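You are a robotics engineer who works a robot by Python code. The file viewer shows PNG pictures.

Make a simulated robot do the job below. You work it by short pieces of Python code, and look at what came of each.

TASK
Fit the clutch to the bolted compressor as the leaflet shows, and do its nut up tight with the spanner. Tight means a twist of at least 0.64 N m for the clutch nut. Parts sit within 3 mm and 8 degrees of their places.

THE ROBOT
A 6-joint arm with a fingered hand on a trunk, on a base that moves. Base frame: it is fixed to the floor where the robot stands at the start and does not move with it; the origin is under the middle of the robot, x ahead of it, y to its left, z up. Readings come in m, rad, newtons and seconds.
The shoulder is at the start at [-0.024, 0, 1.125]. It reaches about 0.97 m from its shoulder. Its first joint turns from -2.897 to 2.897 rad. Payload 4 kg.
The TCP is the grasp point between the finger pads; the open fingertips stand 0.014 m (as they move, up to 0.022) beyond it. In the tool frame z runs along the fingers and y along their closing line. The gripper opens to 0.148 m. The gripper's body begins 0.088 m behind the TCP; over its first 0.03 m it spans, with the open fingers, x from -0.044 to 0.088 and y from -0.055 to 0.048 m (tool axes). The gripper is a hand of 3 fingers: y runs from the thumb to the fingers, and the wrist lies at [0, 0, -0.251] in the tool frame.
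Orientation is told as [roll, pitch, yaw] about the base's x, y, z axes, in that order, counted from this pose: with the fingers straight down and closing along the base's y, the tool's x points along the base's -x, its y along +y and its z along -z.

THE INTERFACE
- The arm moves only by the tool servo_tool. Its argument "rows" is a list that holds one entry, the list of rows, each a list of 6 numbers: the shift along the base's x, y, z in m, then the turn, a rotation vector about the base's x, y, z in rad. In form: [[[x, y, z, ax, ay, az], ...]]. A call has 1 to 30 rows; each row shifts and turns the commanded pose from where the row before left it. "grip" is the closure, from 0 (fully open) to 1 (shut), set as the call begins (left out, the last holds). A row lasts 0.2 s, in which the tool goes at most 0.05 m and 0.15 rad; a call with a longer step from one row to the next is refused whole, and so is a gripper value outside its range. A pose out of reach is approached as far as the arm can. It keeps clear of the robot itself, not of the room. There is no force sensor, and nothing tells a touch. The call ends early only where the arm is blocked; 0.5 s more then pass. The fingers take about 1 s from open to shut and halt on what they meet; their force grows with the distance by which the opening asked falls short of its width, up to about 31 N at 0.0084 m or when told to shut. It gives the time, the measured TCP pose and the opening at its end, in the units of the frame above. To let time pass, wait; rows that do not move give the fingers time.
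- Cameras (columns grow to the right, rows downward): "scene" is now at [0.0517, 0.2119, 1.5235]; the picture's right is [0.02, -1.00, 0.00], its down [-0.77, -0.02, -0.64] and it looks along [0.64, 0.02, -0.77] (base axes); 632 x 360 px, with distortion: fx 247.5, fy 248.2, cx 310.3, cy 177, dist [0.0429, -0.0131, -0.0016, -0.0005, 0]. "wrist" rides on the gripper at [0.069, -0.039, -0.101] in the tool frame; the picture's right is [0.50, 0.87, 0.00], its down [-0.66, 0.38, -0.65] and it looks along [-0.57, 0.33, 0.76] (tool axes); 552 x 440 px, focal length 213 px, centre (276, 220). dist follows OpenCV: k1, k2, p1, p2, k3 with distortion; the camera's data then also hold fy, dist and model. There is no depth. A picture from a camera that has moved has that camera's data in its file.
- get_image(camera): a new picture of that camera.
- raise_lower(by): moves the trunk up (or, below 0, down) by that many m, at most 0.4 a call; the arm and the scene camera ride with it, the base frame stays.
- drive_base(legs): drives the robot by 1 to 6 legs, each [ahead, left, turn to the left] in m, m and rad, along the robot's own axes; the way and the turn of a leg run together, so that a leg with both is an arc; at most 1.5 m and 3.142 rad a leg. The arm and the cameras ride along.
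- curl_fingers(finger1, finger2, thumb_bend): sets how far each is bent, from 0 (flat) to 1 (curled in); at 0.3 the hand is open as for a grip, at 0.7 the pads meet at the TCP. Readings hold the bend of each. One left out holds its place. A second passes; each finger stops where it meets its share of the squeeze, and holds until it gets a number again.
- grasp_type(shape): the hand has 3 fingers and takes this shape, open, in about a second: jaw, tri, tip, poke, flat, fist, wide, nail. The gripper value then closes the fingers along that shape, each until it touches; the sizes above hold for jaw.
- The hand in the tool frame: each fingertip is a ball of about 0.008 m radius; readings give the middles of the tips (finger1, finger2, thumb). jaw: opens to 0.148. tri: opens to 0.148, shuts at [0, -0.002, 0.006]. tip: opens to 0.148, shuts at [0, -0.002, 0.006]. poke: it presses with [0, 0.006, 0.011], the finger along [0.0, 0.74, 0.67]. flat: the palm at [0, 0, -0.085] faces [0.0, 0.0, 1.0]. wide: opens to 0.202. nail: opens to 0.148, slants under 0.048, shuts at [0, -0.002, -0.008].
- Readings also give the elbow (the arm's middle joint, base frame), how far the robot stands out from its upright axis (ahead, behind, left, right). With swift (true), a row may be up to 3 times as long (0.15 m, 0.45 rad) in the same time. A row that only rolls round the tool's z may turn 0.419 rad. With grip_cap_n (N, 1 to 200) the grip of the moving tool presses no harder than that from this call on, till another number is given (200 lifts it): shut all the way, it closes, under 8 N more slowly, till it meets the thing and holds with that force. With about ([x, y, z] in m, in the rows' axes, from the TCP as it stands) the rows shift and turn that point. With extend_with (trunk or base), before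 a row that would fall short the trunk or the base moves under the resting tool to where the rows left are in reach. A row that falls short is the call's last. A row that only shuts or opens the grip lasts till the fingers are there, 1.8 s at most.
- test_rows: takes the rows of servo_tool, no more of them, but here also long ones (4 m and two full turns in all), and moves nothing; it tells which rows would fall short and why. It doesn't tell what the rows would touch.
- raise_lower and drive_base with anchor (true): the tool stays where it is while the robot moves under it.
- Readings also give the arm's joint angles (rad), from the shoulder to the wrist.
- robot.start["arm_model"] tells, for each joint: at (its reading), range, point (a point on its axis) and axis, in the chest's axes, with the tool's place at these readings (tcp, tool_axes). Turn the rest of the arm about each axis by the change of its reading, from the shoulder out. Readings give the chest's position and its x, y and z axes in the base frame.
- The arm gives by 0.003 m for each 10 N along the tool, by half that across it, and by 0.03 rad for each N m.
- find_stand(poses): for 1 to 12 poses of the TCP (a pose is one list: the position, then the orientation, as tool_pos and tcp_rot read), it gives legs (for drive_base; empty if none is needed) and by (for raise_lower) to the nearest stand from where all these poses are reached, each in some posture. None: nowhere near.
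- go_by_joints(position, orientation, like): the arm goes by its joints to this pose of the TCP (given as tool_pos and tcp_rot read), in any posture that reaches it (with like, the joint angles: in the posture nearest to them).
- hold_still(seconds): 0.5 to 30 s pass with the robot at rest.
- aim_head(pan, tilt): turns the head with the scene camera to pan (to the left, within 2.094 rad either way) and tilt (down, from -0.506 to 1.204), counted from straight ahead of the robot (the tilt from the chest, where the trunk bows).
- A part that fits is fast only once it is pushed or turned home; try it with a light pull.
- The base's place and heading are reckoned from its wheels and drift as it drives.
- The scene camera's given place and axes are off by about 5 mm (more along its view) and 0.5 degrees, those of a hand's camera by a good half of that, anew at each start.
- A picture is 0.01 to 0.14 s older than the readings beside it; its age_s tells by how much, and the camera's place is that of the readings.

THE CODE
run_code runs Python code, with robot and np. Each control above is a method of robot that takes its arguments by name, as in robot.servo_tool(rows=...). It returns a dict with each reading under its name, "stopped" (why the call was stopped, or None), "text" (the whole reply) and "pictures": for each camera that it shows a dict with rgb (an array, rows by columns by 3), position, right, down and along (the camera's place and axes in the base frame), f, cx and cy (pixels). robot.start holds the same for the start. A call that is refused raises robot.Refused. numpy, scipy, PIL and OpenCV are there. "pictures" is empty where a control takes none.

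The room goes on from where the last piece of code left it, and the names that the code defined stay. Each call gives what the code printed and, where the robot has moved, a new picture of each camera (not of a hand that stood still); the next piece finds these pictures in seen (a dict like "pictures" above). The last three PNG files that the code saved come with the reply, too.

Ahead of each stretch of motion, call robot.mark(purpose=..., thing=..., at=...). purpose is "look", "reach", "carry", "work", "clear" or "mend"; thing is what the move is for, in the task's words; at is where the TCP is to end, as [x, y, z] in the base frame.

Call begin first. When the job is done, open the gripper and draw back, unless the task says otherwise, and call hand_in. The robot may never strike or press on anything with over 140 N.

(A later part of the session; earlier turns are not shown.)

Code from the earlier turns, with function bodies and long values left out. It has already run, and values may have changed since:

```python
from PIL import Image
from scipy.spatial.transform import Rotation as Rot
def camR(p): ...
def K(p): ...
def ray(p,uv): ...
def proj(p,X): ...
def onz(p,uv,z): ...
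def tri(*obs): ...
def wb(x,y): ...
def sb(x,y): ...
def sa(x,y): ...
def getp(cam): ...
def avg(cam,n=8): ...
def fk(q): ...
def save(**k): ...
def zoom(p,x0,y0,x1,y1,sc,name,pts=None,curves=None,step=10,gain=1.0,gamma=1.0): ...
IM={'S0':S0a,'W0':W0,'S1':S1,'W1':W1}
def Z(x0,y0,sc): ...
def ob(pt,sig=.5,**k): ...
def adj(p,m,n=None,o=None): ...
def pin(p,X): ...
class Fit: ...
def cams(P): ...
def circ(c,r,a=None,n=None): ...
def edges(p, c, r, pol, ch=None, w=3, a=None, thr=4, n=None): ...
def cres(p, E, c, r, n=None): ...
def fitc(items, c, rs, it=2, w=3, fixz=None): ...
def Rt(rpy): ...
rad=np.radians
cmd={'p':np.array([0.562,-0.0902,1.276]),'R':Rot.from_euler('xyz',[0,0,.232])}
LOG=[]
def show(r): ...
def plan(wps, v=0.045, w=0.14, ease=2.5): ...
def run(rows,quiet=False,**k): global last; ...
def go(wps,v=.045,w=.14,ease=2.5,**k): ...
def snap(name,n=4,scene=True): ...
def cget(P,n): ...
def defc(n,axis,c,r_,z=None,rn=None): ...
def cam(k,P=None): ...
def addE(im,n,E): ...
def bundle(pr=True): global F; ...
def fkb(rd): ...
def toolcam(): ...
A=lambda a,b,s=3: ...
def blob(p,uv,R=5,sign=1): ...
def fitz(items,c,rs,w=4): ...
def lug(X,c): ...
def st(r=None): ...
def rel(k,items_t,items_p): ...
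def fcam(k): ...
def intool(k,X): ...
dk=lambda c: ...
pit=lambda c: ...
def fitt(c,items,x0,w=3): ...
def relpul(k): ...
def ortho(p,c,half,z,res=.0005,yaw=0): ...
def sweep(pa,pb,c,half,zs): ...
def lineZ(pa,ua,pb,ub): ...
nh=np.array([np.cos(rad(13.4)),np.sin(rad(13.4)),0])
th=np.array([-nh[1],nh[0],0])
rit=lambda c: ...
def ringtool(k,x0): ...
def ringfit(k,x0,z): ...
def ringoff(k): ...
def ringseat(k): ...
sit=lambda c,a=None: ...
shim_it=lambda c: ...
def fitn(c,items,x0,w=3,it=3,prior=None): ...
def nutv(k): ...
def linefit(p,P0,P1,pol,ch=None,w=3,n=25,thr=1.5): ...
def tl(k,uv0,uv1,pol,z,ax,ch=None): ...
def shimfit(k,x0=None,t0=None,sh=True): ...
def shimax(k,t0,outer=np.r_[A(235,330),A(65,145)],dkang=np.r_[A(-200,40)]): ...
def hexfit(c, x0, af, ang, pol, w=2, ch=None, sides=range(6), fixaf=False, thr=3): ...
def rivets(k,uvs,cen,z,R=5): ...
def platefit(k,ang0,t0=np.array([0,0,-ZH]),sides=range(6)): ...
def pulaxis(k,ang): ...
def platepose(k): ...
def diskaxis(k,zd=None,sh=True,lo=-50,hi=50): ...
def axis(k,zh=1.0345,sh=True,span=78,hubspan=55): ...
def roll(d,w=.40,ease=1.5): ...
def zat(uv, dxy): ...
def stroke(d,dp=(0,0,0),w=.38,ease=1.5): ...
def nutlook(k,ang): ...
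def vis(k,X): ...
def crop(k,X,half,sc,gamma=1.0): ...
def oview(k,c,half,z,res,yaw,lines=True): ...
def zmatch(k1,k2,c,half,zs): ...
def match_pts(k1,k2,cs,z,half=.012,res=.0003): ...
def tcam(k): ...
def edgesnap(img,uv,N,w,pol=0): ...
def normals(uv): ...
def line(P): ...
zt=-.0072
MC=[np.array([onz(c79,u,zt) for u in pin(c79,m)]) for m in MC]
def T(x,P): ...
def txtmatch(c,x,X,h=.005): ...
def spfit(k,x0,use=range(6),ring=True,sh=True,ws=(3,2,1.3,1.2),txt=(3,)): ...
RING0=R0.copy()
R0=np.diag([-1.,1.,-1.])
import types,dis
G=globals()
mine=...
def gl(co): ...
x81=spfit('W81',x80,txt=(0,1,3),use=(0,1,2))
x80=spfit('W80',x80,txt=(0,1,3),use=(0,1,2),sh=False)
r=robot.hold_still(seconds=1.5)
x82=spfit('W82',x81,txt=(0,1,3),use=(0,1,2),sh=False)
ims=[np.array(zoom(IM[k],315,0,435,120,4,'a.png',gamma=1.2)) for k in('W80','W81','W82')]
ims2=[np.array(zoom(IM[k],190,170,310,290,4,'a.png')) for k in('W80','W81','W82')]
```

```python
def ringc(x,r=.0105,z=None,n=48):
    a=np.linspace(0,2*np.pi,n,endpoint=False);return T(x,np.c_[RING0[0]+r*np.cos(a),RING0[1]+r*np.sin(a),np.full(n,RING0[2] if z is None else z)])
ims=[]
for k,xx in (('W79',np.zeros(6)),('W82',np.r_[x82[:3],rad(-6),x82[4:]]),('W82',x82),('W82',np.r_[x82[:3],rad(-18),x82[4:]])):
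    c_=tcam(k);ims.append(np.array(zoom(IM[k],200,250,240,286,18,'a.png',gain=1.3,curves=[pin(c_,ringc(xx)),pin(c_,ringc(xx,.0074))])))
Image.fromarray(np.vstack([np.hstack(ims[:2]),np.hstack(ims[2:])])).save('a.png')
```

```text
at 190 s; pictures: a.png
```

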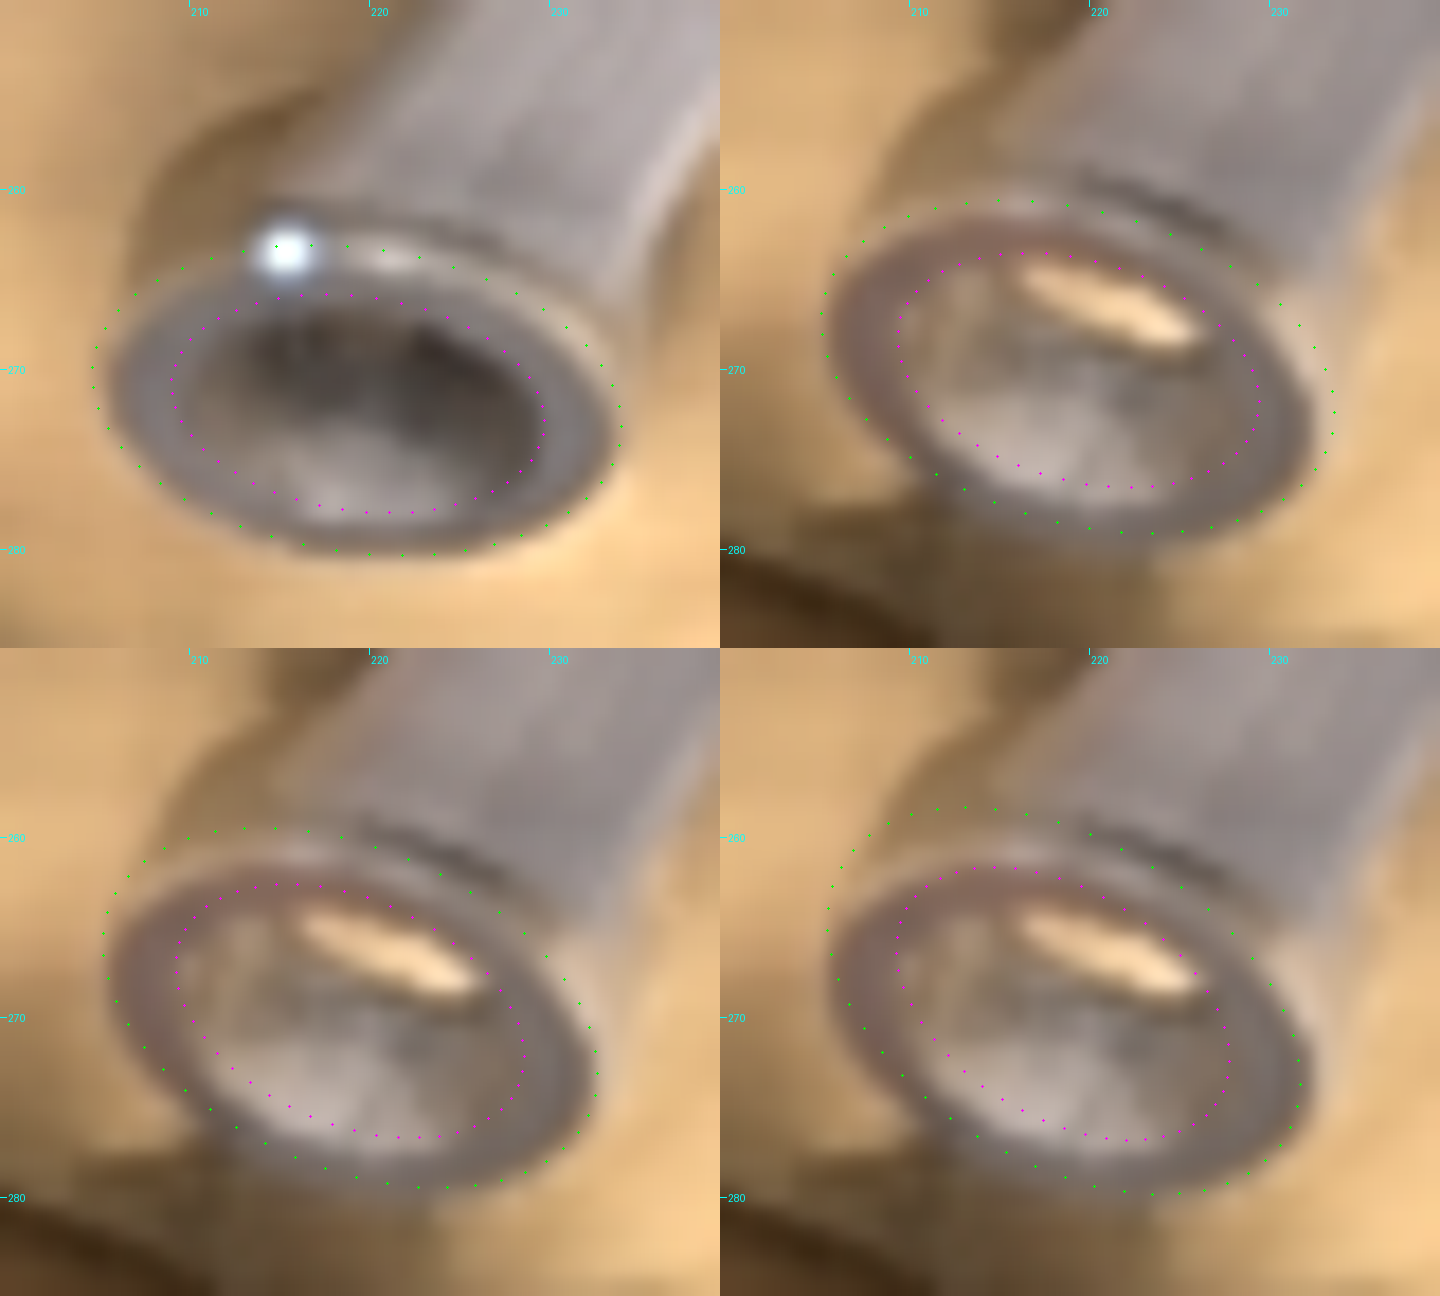

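```python
Rs=Rot.from_euler('xyz',[-11,0.5,-0.55],degrees=True);Jt=np.array([0.0845,-0.0106,-0.0068])
RR0=Rot.from_matrix(R0)
def handR(psi,f=1.0):  # base-frame rotation (as cmd['R']) that holds the spanner level with nominal yaw psi
    return Rot.from_euler('z',psi,degrees=True)*RR0*Rot.from_rotvec(-f*Rs.as_rotvec())*RR0.inv()
def tcpfor(J,R): return np.array(J)-(R*RR0).apply(Jt)
AX=np.array([0.532,0.3577]);off=np.array([0.0,0.001,-0.0045])
psi=-42.;ja=rad(psi+195);jd=np.array([np.cos(ja),np.sin(ja)])
Rf=handR(psi);pf=tcpfor([*(AX-0.020*jd),1.045],Rf)-off
print(pf,Rf.as_euler('xyz',degrees=True))
wps=[((0.644,0.143,0.905),handR(-69.5,.1)),((0.644,0.170,1.00),handR(-61,.6)),((0.637,0.235,1.050),handR(-48,.95)),(pf+[0.008,-0.006,0.003],handR(-42.5)),(pf,Rf)]
rows=plan(wps,v=.03,w=.1,ease=3);print(len(rows))
p_=cmd['p'].copy();R_c=cmd['R']
for w_ in rows:
    p_=p_+w_[:3];R_c=Rot.from_rotvec(w_[3:])*R_c;tip=p_+off+(R_c*RR0).apply([.097,-.012,-.002]);print(round(np.linalg.norm(tip[:2]-AX),3),round(tip[2],3),end=' | ')
print(robot.test_rows(rows=[rows])['text'])
```

```text
[0.6184 0.2973 1.0417] [-10.9953  -0.5957 -42.4445]
12
0.144 0.881 | 0.144 0.899 | 0.141 0.926 | 0.135 0.955 | 0.127 0.983 | 0.115 1.009 | 0.098 1.031 | 0.077 1.047 | 0.052 1.049 | 0.029 1.047 | 0.015 1.044 | 0.007 1.04 | every row is in reach
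fingertips at the last pose, as now bent (base frame): [[0.616, 0.307, 1.046], [0.625, 0.297, 1.046], [0.605, 0.284, 1.049]]
at 190 s; pictures: scene, wrist
```

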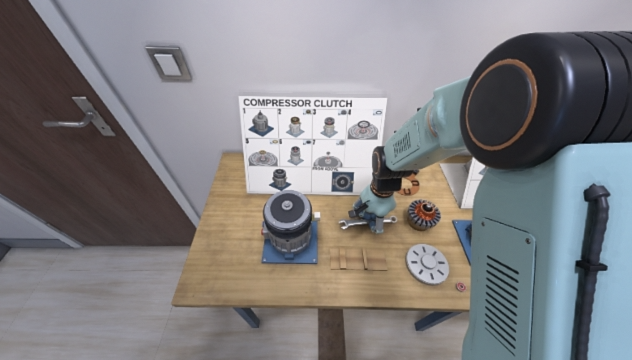

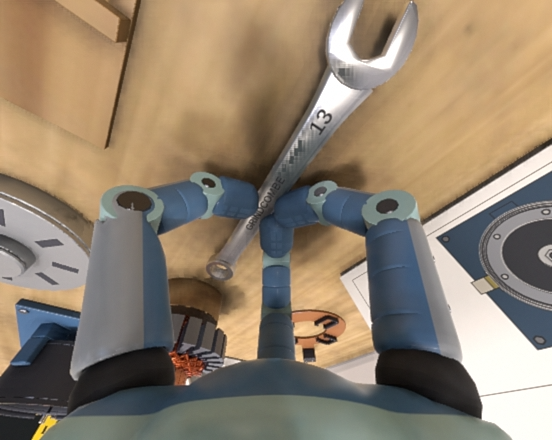

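```python
robot.mark(purpose='carry',thing='spanner',at=[float(v) for v in (pf+off).round(4)])
rows=plan(wps,v=.026,w=.1,ease=3)
r=run(rows);st()
snap('83',scene=True,n=10)
x83=spfit('W83',x82,txt=(0,1,3),use=(0,1,2),sh=False)
zoom(IM['W83'],230,0,552,230,4,'a.png',gamma=.8)
```

```text
t 192.9 pos [0.6157, 0.2973, 1.0381] rot [-0.189, -0.008, -0.731] w 0.0045 stopped None
  cmd [0.6184 0.2973 1.0417] yaw [-11.    -0.6  -42.44] err mm [-2.7  0.  -3.6] mrad [ 4. -0. 10.]
  bend [0.76, 0.76, 0.58] tips [[0.0057, 0.0024, -0.01], [-0.0053, 0.0024, -0.0087], [0.0002, -0.0193, -0.0054]] 
  q [-0.428, 0.435, 0.0, 1.538, -0.101, 1.236, -0.133] chest [0.1791, -0.0005, 1.1287]
  FK [0.6169 0.2983 1.0367] [-10.9   -0.45 -41.92] FK-cmd [-1.5  1.  -5. ]
W83 shift mm [ 1.21 -1.06  1.98] roll,pitch,yaw [-4.69 -0.81  0.12] res 0.2 jaw [ 0.0857 -0.01   -0.0039] [0.64, 0.62, 0.9]
at 193 s; pictures: scene, wrist, a.png
```

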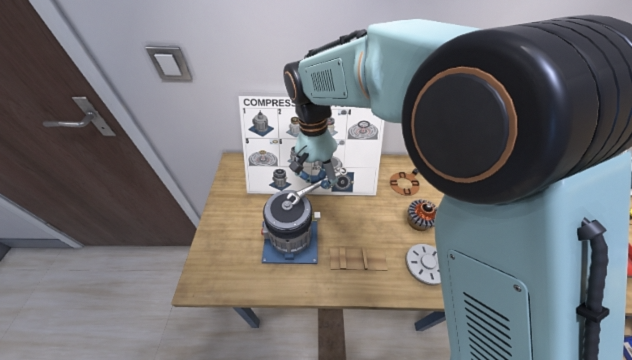

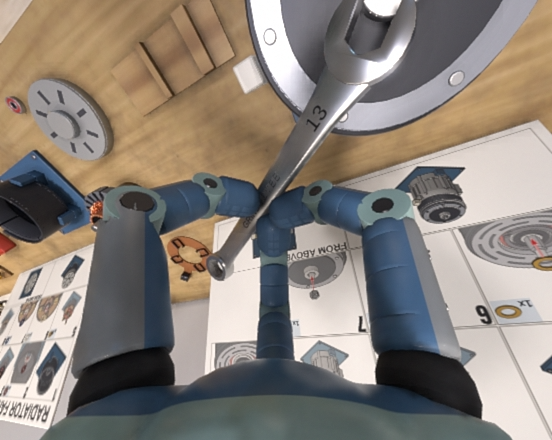

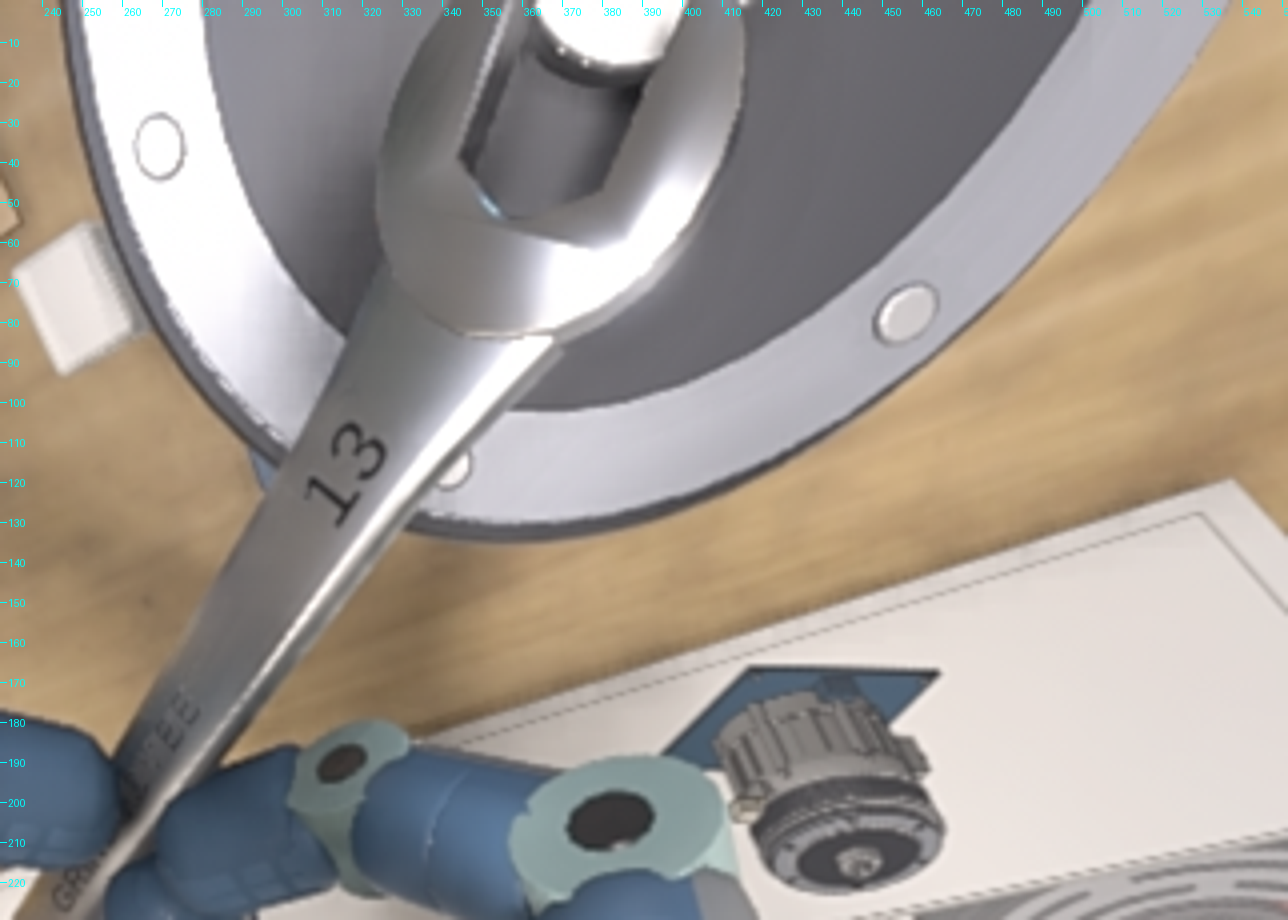

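```python
for r0 in(-20,-30,-40,-50):
    xx=spfit('W83',[0,-.001,.001,rad(r0),0,0],txt=(3,),use=(1,),sh=False,ws=(4,3,2,1.3))
ims=[]
for r0 in(-25,-35,-45):
    xx=np.array([0,-.001,.001,rad(r0),0,0]);c_=tcam('W83')
    cu=[np.vstack([pin(c_,T(xx,m)) for m in MC]+[pin(c_,ringc(xx)),pin(c_,ringc(xx,.0074))])]
    ims.append(np.vstack([np.array(zoom(IM['W83'],310,0,430,120,4,'a.png',curves=cu)),np.array(zoom(IM['W83'],200,244,240,284,12,'a.png',curves=cu))]))
Image.fromarray(np.hstack(ims)).save('a.png')
zoom(IM['W83'],190,160,330,290,8,'b.png',gamma=.8)
zoom(IM['S83'],270,160,350,220,14,'c.png',gamma=.9)
```

```text
W83 shift mm [ 0.39 -2.3   0.55] roll,pitch,yaw [-38.62   0.37  -0.53] res 0.15 jaw [ 0.0848 -0.0131 -0.0058] [0.96]
W83 shift mm [ 0.4  -2.92 -2.62] roll,pitch,yaw [-37.35   2.9   -1.04] res 0.1 jaw [ 0.0846 -0.0144 -0.0127] [0.85]
W83 shift mm [ 0.42 -2.94 -2.75] roll,pitch,yaw [-37.39   2.98  -1.05] res 0.11 jaw [ 0.0846 -0.0145 -0.013 ] [0.8]
W83 shift mm [ 0.69 -2.73 -0.71] roll,pitch,yaw [-38.15   1.22  -0.86] res 0.12 jaw [ 0.085  -0.014  -0.0083] [0.94]
at 193 s; pictures: a.png, b.png, c.png
```

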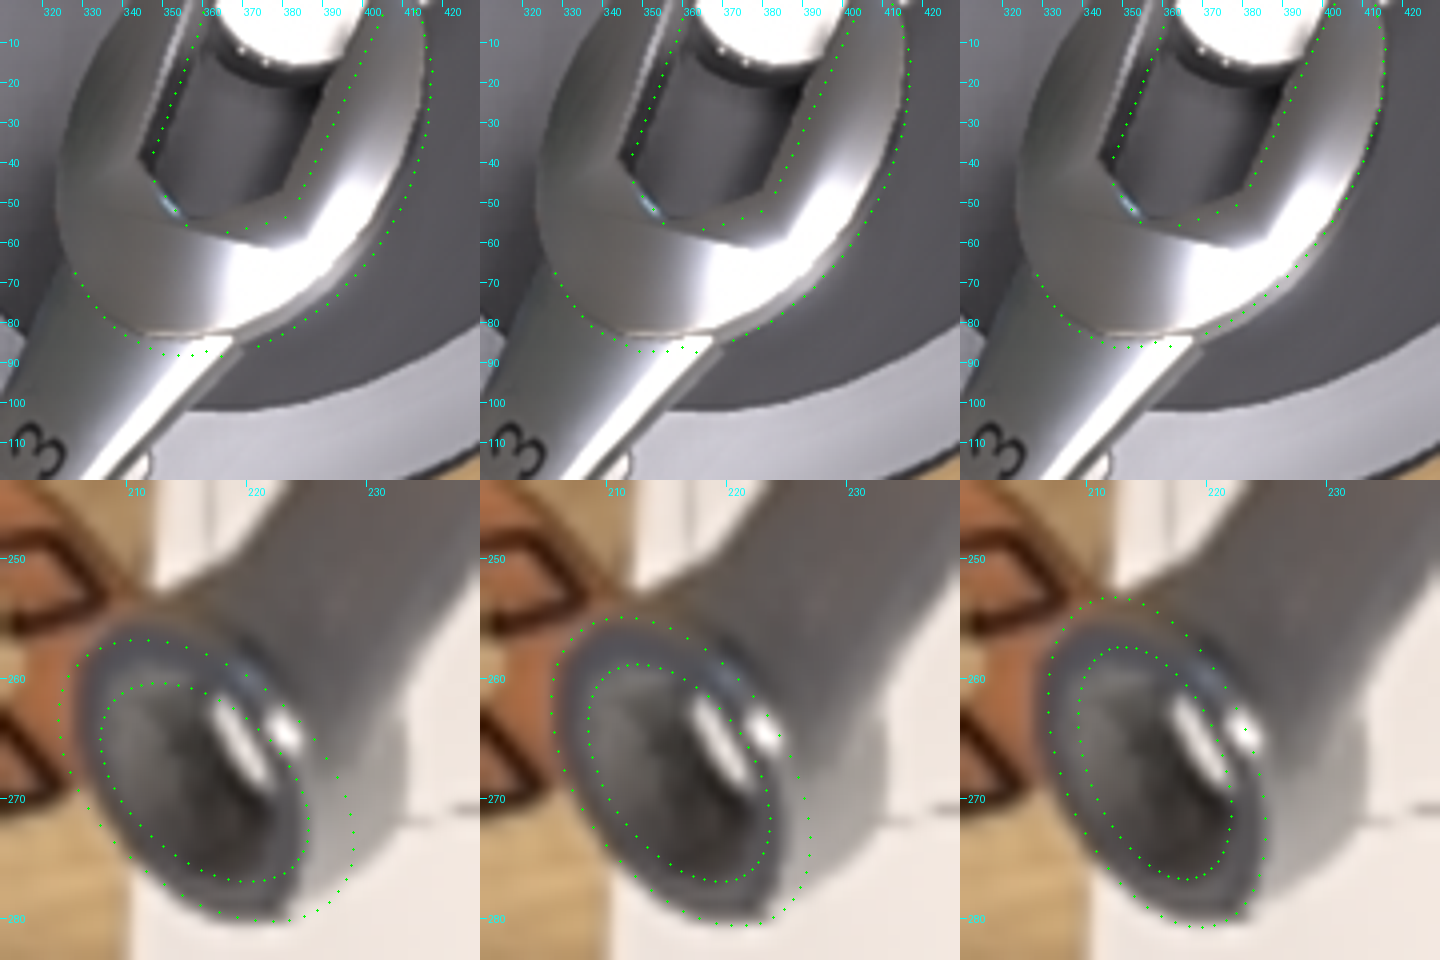

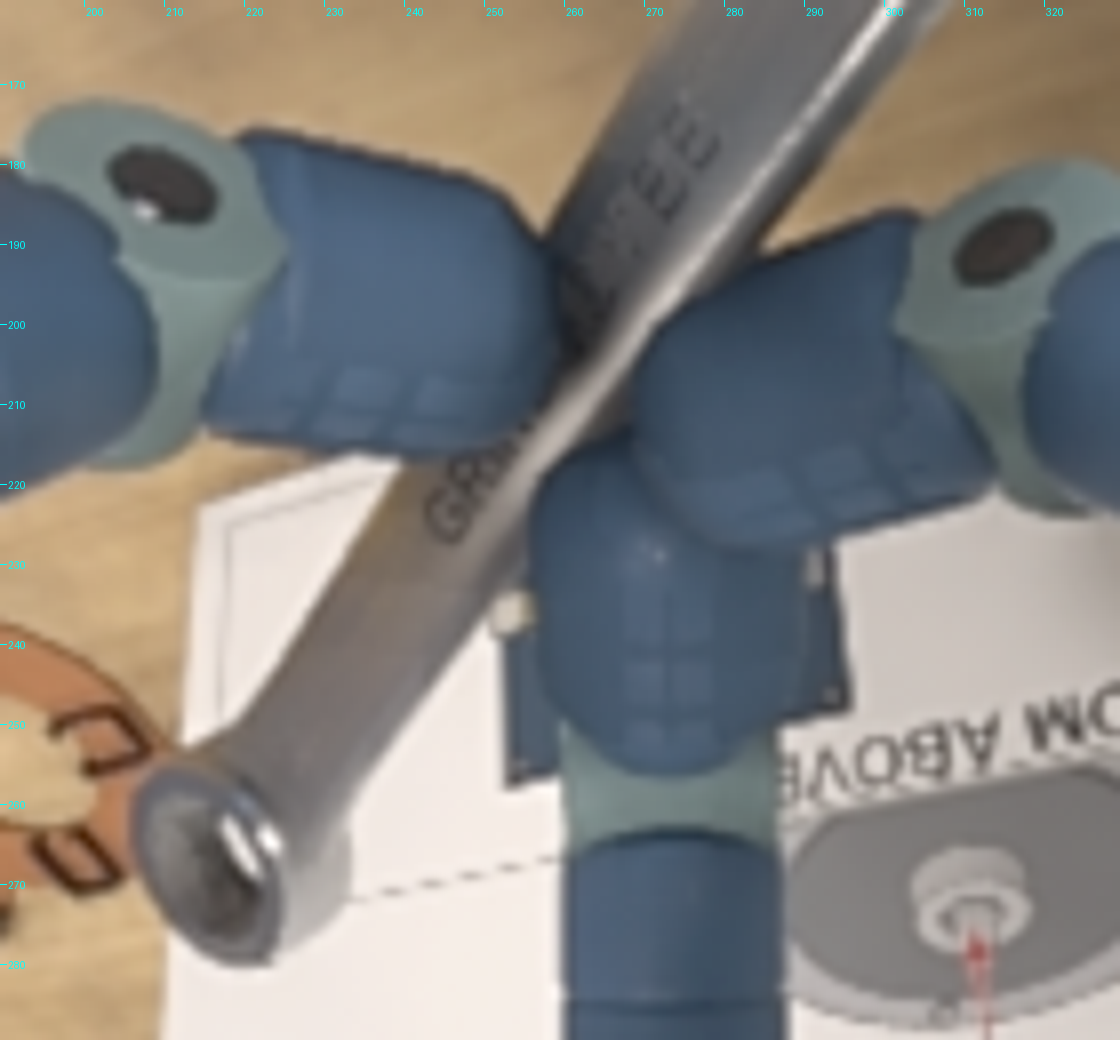

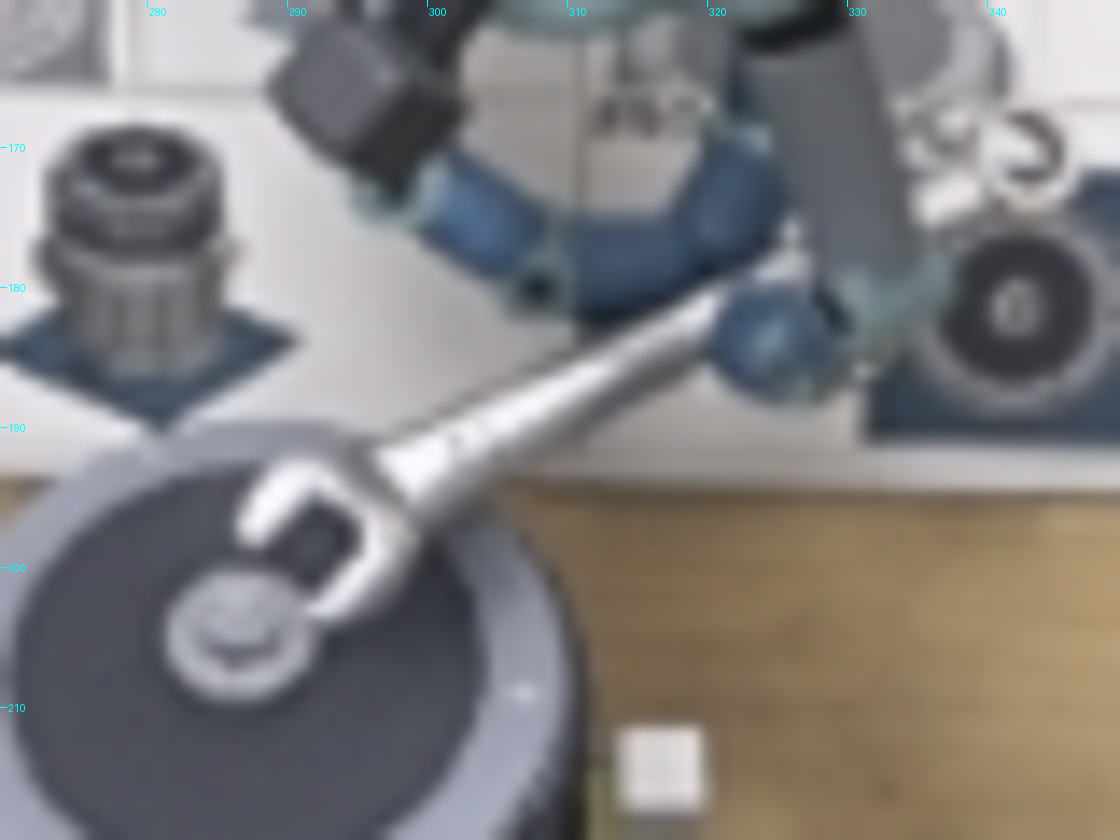

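```python
robot.mark(purpose='mend',thing='spanner',at=[0.617,0.298,1.037])
r=run([[0]*6]*4,grip_cap_n=7);st()
snap('84',scene=False,n=10)
x84=spfit('W84',[0,-.002,.0005,rad(-36),0,0],txt=(3,),use=(1,),sh=False,ws=(4,3,2,1.3))
ims=[np.array(zoom(IM[k],190,0,430,290,3,'a.png',gamma=.8)) for k in('W83','W84')]
Image.fromarray(np.hstack(ims)).save('a.png')
```

```text
t 194.0 pos [0.616, 0.2971, 1.038] rot [-0.189, -0.008, -0.732] w 0.0051 stopped None
  cmd [0.6184 0.2973 1.0417] yaw [-11.    -0.6  -42.44] err mm [-2.4 -0.2 -3.7] mrad [ 4. -0.  9.]
  bend [0.75, 0.76, 0.58] tips [[0.006, 0.0029, -0.0085], [-0.0053, 0.0024, -0.0087], [0.0002, -0.0193, -0.0054]] 
  q [-0.428, 0.435, 0.0, 1.538, -0.101, 1.236, -0.133] chest [0.1793, -0.0005, 1.1287]
  FK [0.6171 0.2983 1.0366] [-10.9   -0.44 -41.92] FK-cmd [-1.3  1.  -5.1]
W84 shift mm [ 0.31 -2.18 -0.78] roll,pitch,yaw [-35.46   1.39  -0.49] res 0.1 jaw [ 0.0847 -0.0129 -0.0088] [0.92]
at 194 s; pictures: scene, wrist, a.png
```

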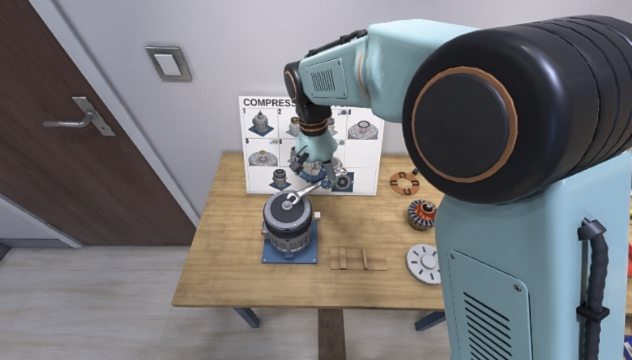

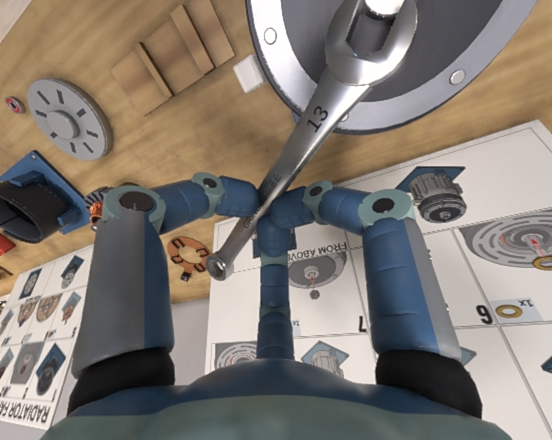

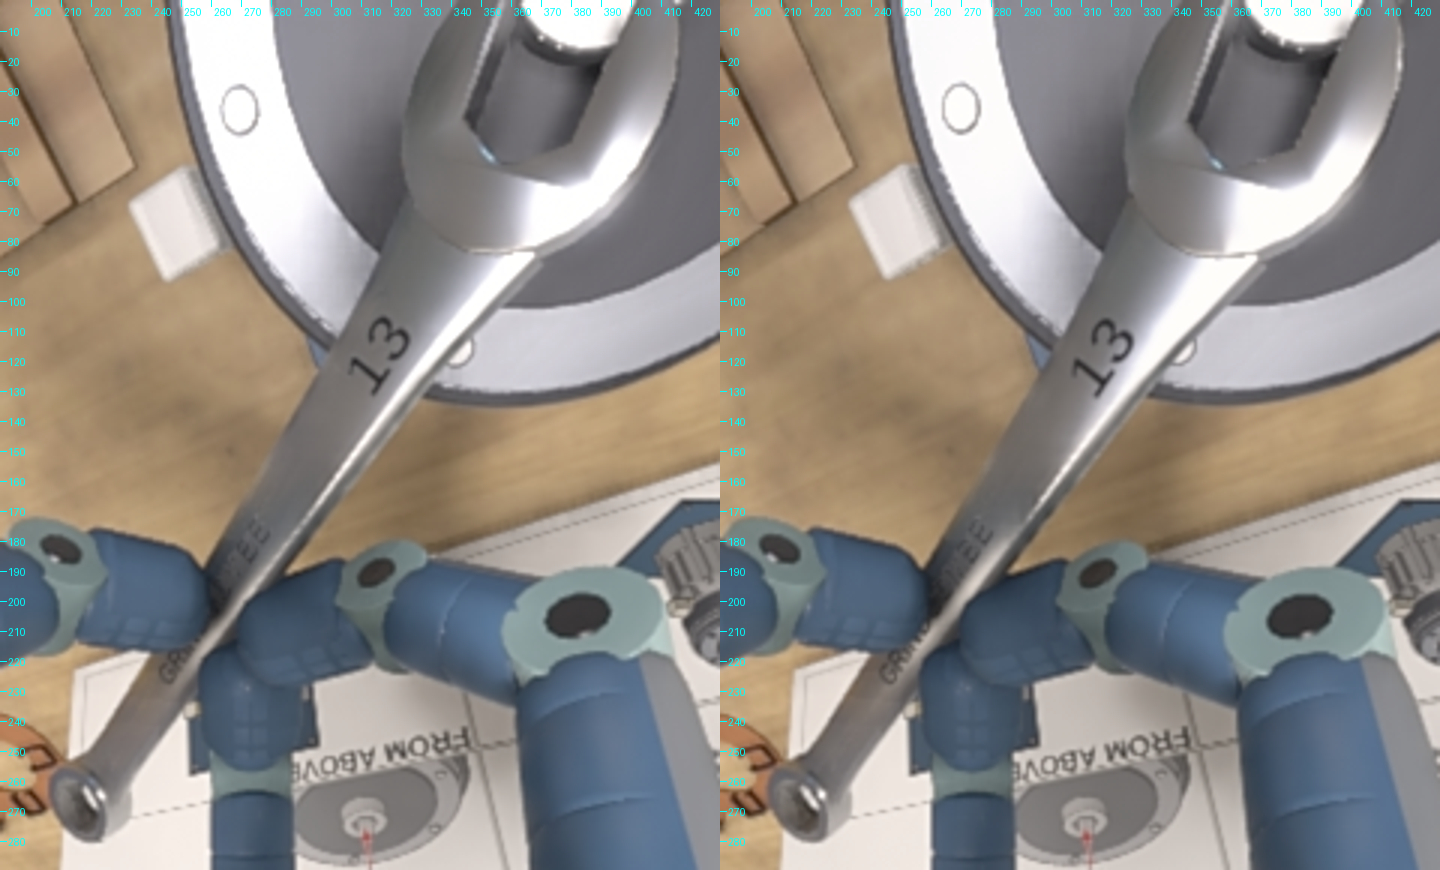

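```python
BC=np.array([.515,.175])
ims=[oview(k,BC,.13,.8734,.0004,103.4)[:,140:510] for k in ['W14','W57','W84','W68']]
Image.fromarray(np.hstack(ims)).save('a.png')
S=snap('84',scene=True,n=4)
zoom(IM['S84'],255,200,400,290,9,'b.png')
print(nh,th)
```

```text
[0.9728 0.2317 0.    ] [-0.2317  0.9728  0.    ]
at 194 s; pictures: a.png, b.png
```

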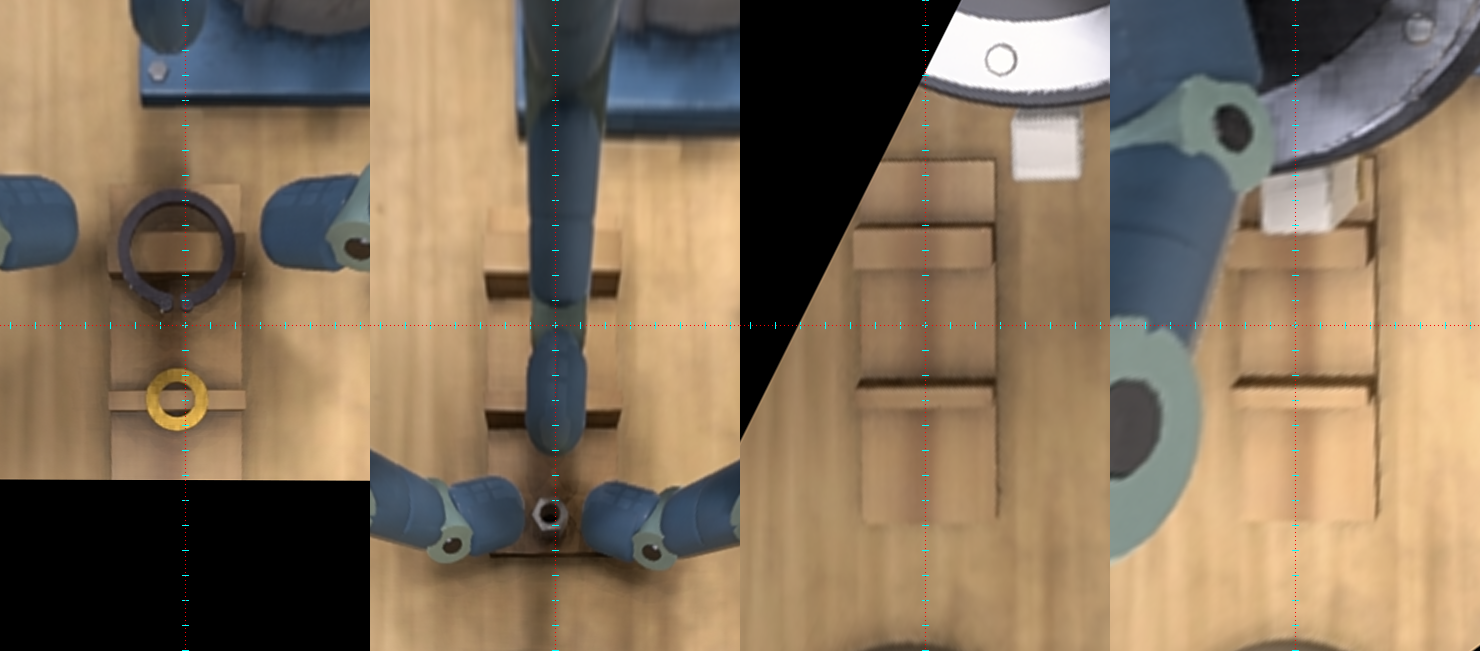

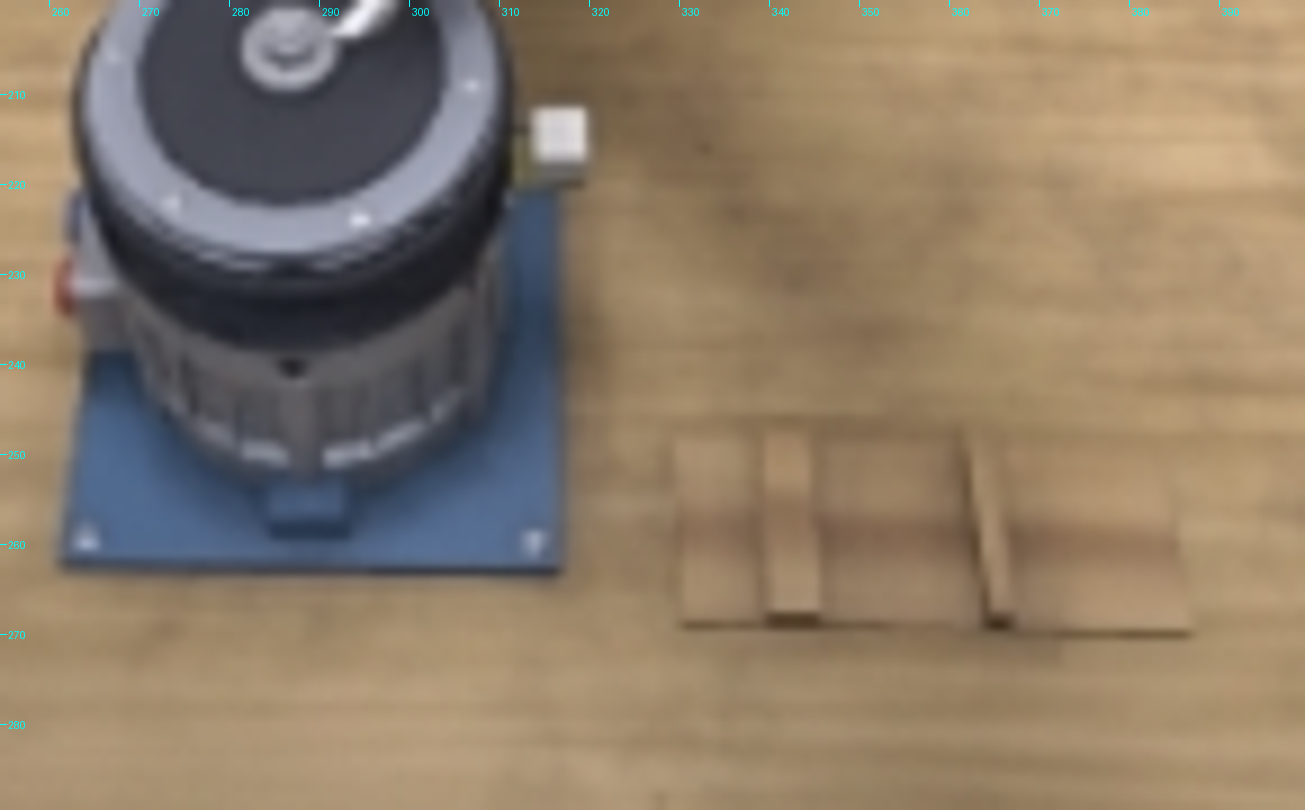

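```python
seen_=set()
for p_,R_c,rd in LOG:
    key=(rd.get('shape'),round(rd['width'],3))
    if key in seen_:continue
    seen_.add(key)
    if rd.get('shape')!='nail':print(round(rd['t'],1),rd.get('shape'),rd['width'],rd['bend'],rd['fingertips'],p_.round(3))
print(robot.start.get('bend'),robot.start.get('fingertips'))
ks=[k for k in IM if k[0]=='W' and 'rd' in IM[k] and IM[k]['rd'].get('shape')!='nail' and IM[k]['rd']['width']<.05]
print([(k,IM[k]['rd']['width']) for k in ks])
```

```text
5.2 jaw 0.1191 [0.37, 0.37, 0.38] [[0.0593, 0.0336, 0.0056], [-0.0591, 0.0341, 0.0067], [-0.0008, -0.0685, 0.0058]] [ 0.742 -0.34   0.96 ]
7.6 jaw 0.0893 [0.46, 0.47, 0.45] [[0.0456, 0.0253, 0.0055], [-0.0457, 0.0253, 0.0063], [-0.0007, -0.0537, 0.0066]] [ 0.738 -0.336  0.888]
12.3 jaw 0.0882 [0.46, 0.47, 0.46] [[0.045, 0.0244, 0.0065], [-0.0445, 0.0249, 0.0062], [-0.0007, -0.0537, 0.0066]] [0.528 0.353 1.082]
16.9 jaw 0.1329 [0.32, 0.32, 0.34] [[0.0672, 0.0388, 0.0055], [-0.0687, 0.038, 0.0064], [-0.0001, -0.0788, 0.006]] [0.53  0.359 1.   ]
19.3 jaw 0.1404 [0.32, 0.32, 0.32] [[0.0672, 0.0388, 0.0055], [-0.0667, 0.0392, 0.0059], [-0.0002, -0.078, 0.0062]] [0.402 0.503 0.955]
22.0 jaw 0.1106 [0.41, 0.39, 0.41] [[0.0542, 0.0296, 0.0064], [-0.0562, 0.0316, 0.0057], [0.0, -0.0668, 0.0071]] [0.403 0.505 0.889]
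29.2 jaw 0.1103 [0.41, 0.39, 0.41] [[0.0533, 0.031, 0.0047], [-0.0552, 0.0323, 0.0055], [0.0005, -0.065, 0.0071]] [0.529 0.358 0.996]
40.3 jaw 0.0606 [0.54, 0.54, 0.53] [[0.0328, 0.0189, 0.0068], [-0.0326, 0.0179, 0.006], [-0.0003, -0.0388, 0.0061]] [0.508 0.201 0.901]
41.4 jaw 0.0616 [0.53, 0.54, 0.53] [[0.0344, 0.0193, 0.0063], [-0.0337, 0.0187, 0.0062], [-0.0003, -0.0388, 0.0061]] [0.508 0.2   0.884]
42.7 jaw 0.0441 [0.59, 0.59, 0.58] [[0.0239, 0.0136, 0.0047], [-0.025, 0.0137, 0.0056], [-0.0001, -0.0286, 0.0055]] [0.508 0.2   0.884]
45.5 jaw 0.0 [0.7, 0.7, 0.7] [[0.0066, 0.0027, 0.007], [-0.0065, 0.0028, 0.0062], [-0.0007, -0.0073, 0.006]] [0.531 0.357 1.07 ]
48.0 jaw 0.0589 [0.54, 0.54, 0.54] [[0.0326, 0.0195, 0.0066], [-0.0337, 0.0184, 0.0057], [0.0005, -0.0364, 0.0056]] [0.51  0.2   0.893]
50.5 jaw 0.0583 [0.54, 0.54, 0.54] [[0.0326, 0.0195, 0.0066], [-0.0321, 0.0195, 0.0059], [0.0005, -0.0364, 0.0056]] [0.51  0.2   0.879]
52.0 jaw 0.0418 [0.58, 0.59, 0.59] [[0.0251, 0.0144, 0.006], [-0.0246, 0.0146, 0.0064], [-0.0004, -0.0282, 0.0063]] [0.51  0.2   0.879]
56.9 jaw 0.0426 [0.59, 0.59, 0.59] [[0.0251, 0.0141, 0.007], [-0.0246, 0.014, 0.0065], [-0.0004, -0.0282, 0.0063]] [0.533 0.356 1.026]
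59.1 jaw 0.0303 [0.62, 0.62, 0.63] [[0.0191, 0.011, 0.0054], [-0.0196, 0.0108, 0.0054], [0.0003, -0.0215, 0.0062]] [0.532 0.356 1.029]
63.3 jaw 0.037 [0.6, 0.6, 0.6] [[0.022, 0.013, 0.0066], [-0.0223, 0.0127, 0.006], [-0.0007, -0.0259, 0.0055]] [0.521 0.142 0.892]
65.2 jaw 0.0318 [0.66, 0.66, 0.62] [[0.016, 0.0091, 0.0028], [-0.0162, 0.0093, 0.0032], [0.0003, -0.0191, 0.0045]] [0.521 0.142 0.876]
66.3 jaw 0.0206 [0.68, 0.67, 0.65] [[0.0114, 0.0071, 0.0038], [-0.0131, 0.007, 0.0041], [0.0003, -0.0151, 0.0052]] [0.521 0.142 0.892]
97.1 jaw 0.0263 [0.63, 0.63, 0.63] [[0.0186, 0.009, 0.0063], [-0.0177, 0.0103, 0.0064], [0.0, -0.0202, 0.0061]] [0.553 0.54  0.882]
98.3 jaw 0.0057 [0.69, 0.69, 0.68] [[0.0096, 0.0051, 0.0061], [-0.0086, 0.0045, 0.0058], [-0.0009, -0.0113, 0.0052]] [0.553 0.54  0.904]
[0.3, 0.3, 0.3] [[0.0704, 0.041, 0.0058], [-0.0711, 0.0414, 0.006], [-0.0007, -0.0822, 0.0065]]
[('W17', 0.0441), ('W18', 0.0), ('W22', 0.0418), ('W23', 0.0423), ('W24', 0.0418), ('W25', 0.0426), ('W27', 0.0298), ('W28', 0.037), ('W29', 0.0374), ('W30', 0.0318), ('W31', 0.0206), ('W32', 0.0206), ('W45', 0.0432), ('W46', 0.0263), ('W47', 0.0057)]
at 194 s; pictures: none, as the robot has not moved
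```

```python
def bn(t,n,z): return np.r_[BC+t*th[:2]+n*nh[:2],z]
off=np.array([-0.0007,0.0012,-0.005])
Bt=np.array([0,-0.0093,-0.005])
Rb=handR(-76.3);pb=bn(-0.005,0.0115,0.8777+0.004)-(Rb*RR0).apply(Bt)-off;print(pb)
wps=[((0.622,0.285,1.049),handR(-44)),((0.607,0.225,1.050),handR(-55)),((0.562,0.170,1.005),handR(-70)),(pb+[0.003,-0.004,0.045],handR(-75.5)),(pb,Rb)]
rows=plan(wps,v=.022,w=.08,ease=3.5);print(len(rows))
p_=cmd['p'].copy();R_c=cmd['R'];xs=np.array([0.0003,-.002,.0005,rad(-36),0,0])
OUT=T(xs,np.vstack([MC[0],[[.0925,-.0195,zt],[.083,-.0235,zt],[.075,-.02,zt]]])+[0,0,.005])
for w_ in rows:
    p_=p_+w_[:3];R_c=Rot.from_rotvec(w_[3:])*R_c;Q=p_+off+(R_c*RR0).apply(OUT)
    print(round(np.linalg.norm(Q[:,:2]-AX,axis=1).min(),3),round(np.linalg.norm(Q[:,:2]-[.549,.287],axis=1).min(),3),round(Q[:,2].min(),3),end=' | ')
print(robot.test_rows(rows=[rows])['text'])
```

```text
[0.536  0.1734 0.88  ]
17
0.015 0.046 1.036 | 0.02 0.038 1.04 | 0.028 0.025 1.041 | 0.041 0.009 1.041 | 0.055 0.007 1.041 | 0.068 0.005 1.038 | 0.079 0.009 1.029 | 0.089 0.021 1.017 | 0.096 0.031 1.003 | 0.096 0.034 0.984 | 0.096 0.036 0.965 | 0.096 0.039 0.945 | 0.096 0.04 0.924 | 0.096 0.041 0.904 | 0.094 0.04 0.887 | 0.093 0.04 0.876 | 0.092 0.039 0.871 | every row is in reach
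fingertips at the last pose, as now bent (base frame): [[0.537, 0.18, 0.885], [0.539, 0.169, 0.885], [0.517, 0.169, 0.886]]
at 194 s; pictures: scene, wrist
```

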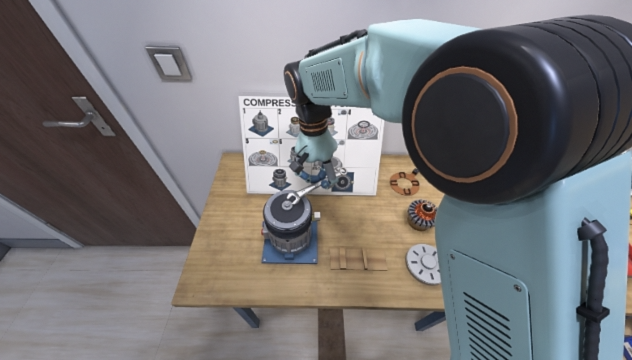

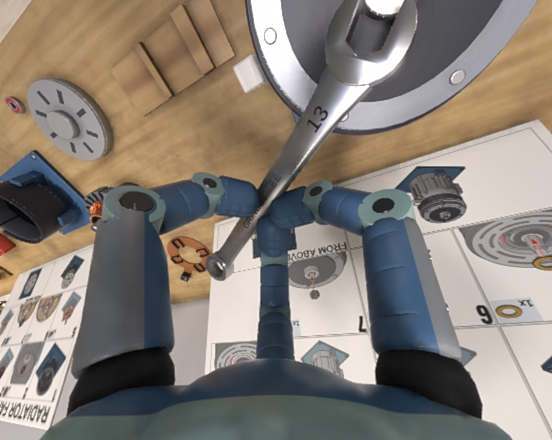

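```python
robot.mark(purpose='mend',thing='spanner',at=[float(v) for v in (pb+off).round(4)])
wps[-1]=(pb+[0,0,0.002],Rb)
r=run(plan(wps,v=.022,w=.08,ease=3.5));st()
snap('85',scene=False,n=8)
x85=spfit('W85',[0,-.002,.0005,rad(-36),0,0],txt=(3,),use=(1,),sh=False,ws=(4,3,2,1.3))
Image.fromarray(np.hstack([oview('W85',BC,.11,z_,.00025,103.4)[:,240:640] for z_ in(.8734,.883)])).save('a.png')
```

```text
t 197.9 pos [0.5336, 0.1737, 0.8779] rot [-0.198, -0.009, -1.336] w 0.0052 stopped None
  cmd [0.536  0.1734 0.882 ] yaw [-11.    -0.6  -76.74] err mm [-2.4  0.3 -4.1] mrad [-0.  6.  3.]
  bend [0.75, 0.76, 0.58] tips [[0.006, 0.0029, -0.0085], [-0.0053, 0.0024, -0.0087], [0.0002, -0.0193, -0.0054]] 
  q [-0.22, 0.44, 0.0, 2.131, 0.01, 0.635, 0.209] chest [0.1793, -0.0006, 1.1287]
  FK [0.5353 0.1744 0.8774] [-11.28  -0.44 -76.39] FK-cmd [-0.8  1.  -4.6]
W85 shift mm [ 0.02 -0.71  2.64] roll,pitch,yaw [-31.56  -1.19  -0.04] res 0.24 jaw [ 0.0845 -0.0107 -0.0017] [0.96]
at 198 s; pictures: scene, wrist, a.png
```

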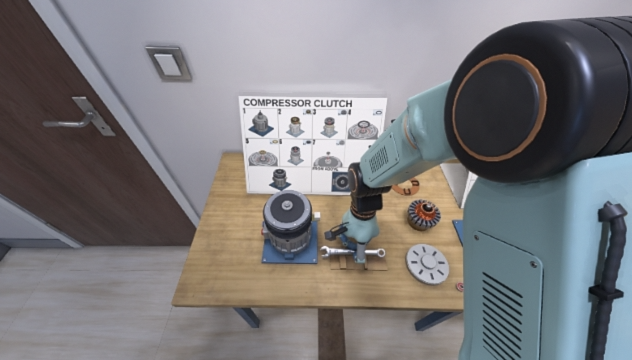

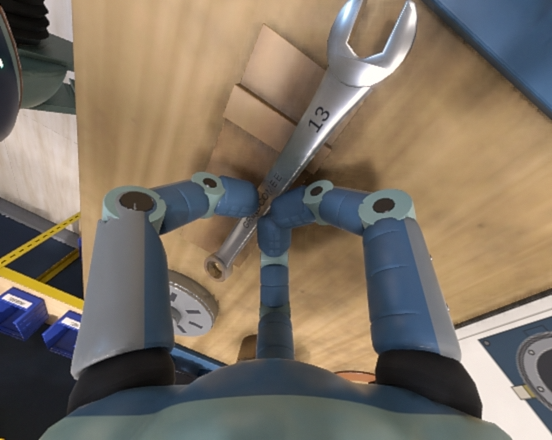

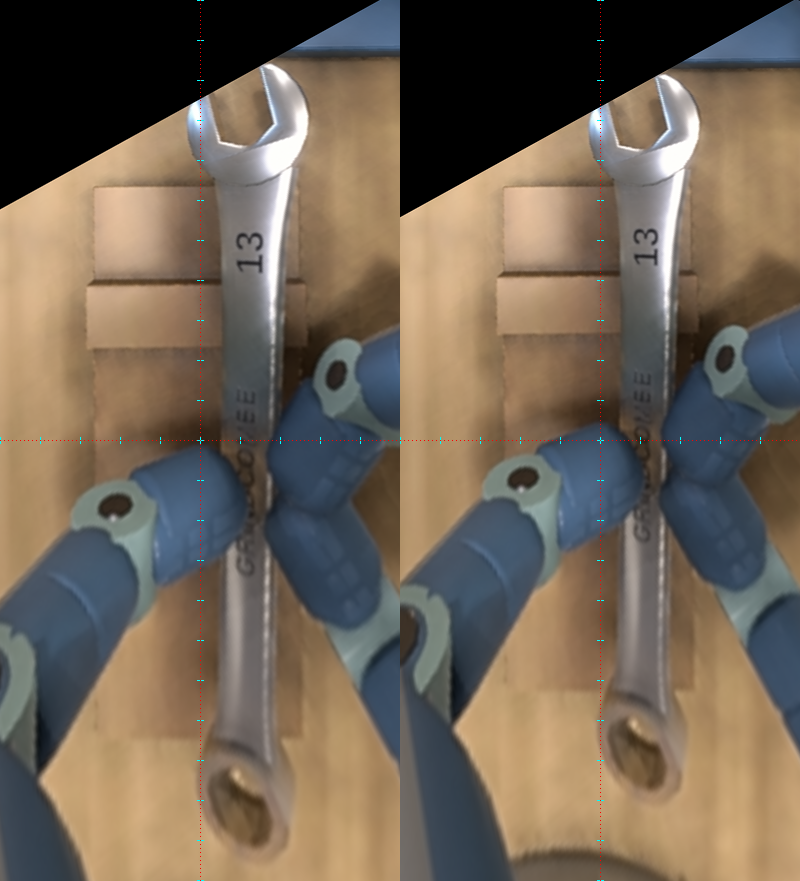

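```python
r=run([[0,0,-0.003,0,0,0],[0,0,-0.002,0,0,0],[0,0,-0.001,0,0,0]],quiet=True);st()
snap('86',scene=False,n=6)
x86=spfit('W86',x85,txt=(3,),use=(1,),sh=False,ws=(4,3,2,1.3))
ims=[np.array(zoom(IM[k],190,0,430,290,3,'a.png',gamma=.9)) for k in('W85','W86')]
Image.fromarray(np.hstack(ims)).save('a.png')
```

```text
FK [0.5354 0.1732 0.872 ] [-11.23  -0.39 -76.56] FK-cmd [-0.6 -0.2 -4. ]
W86 shift mm [ 0.38 -1.76  3.25] roll,pitch,yaw [-38.67   1.11   1.23] res 0.32 jaw [ 0.0848 -0.01   -0.0042] [0.92]
at 199 s; pictures: scene, wrist, a.png
```

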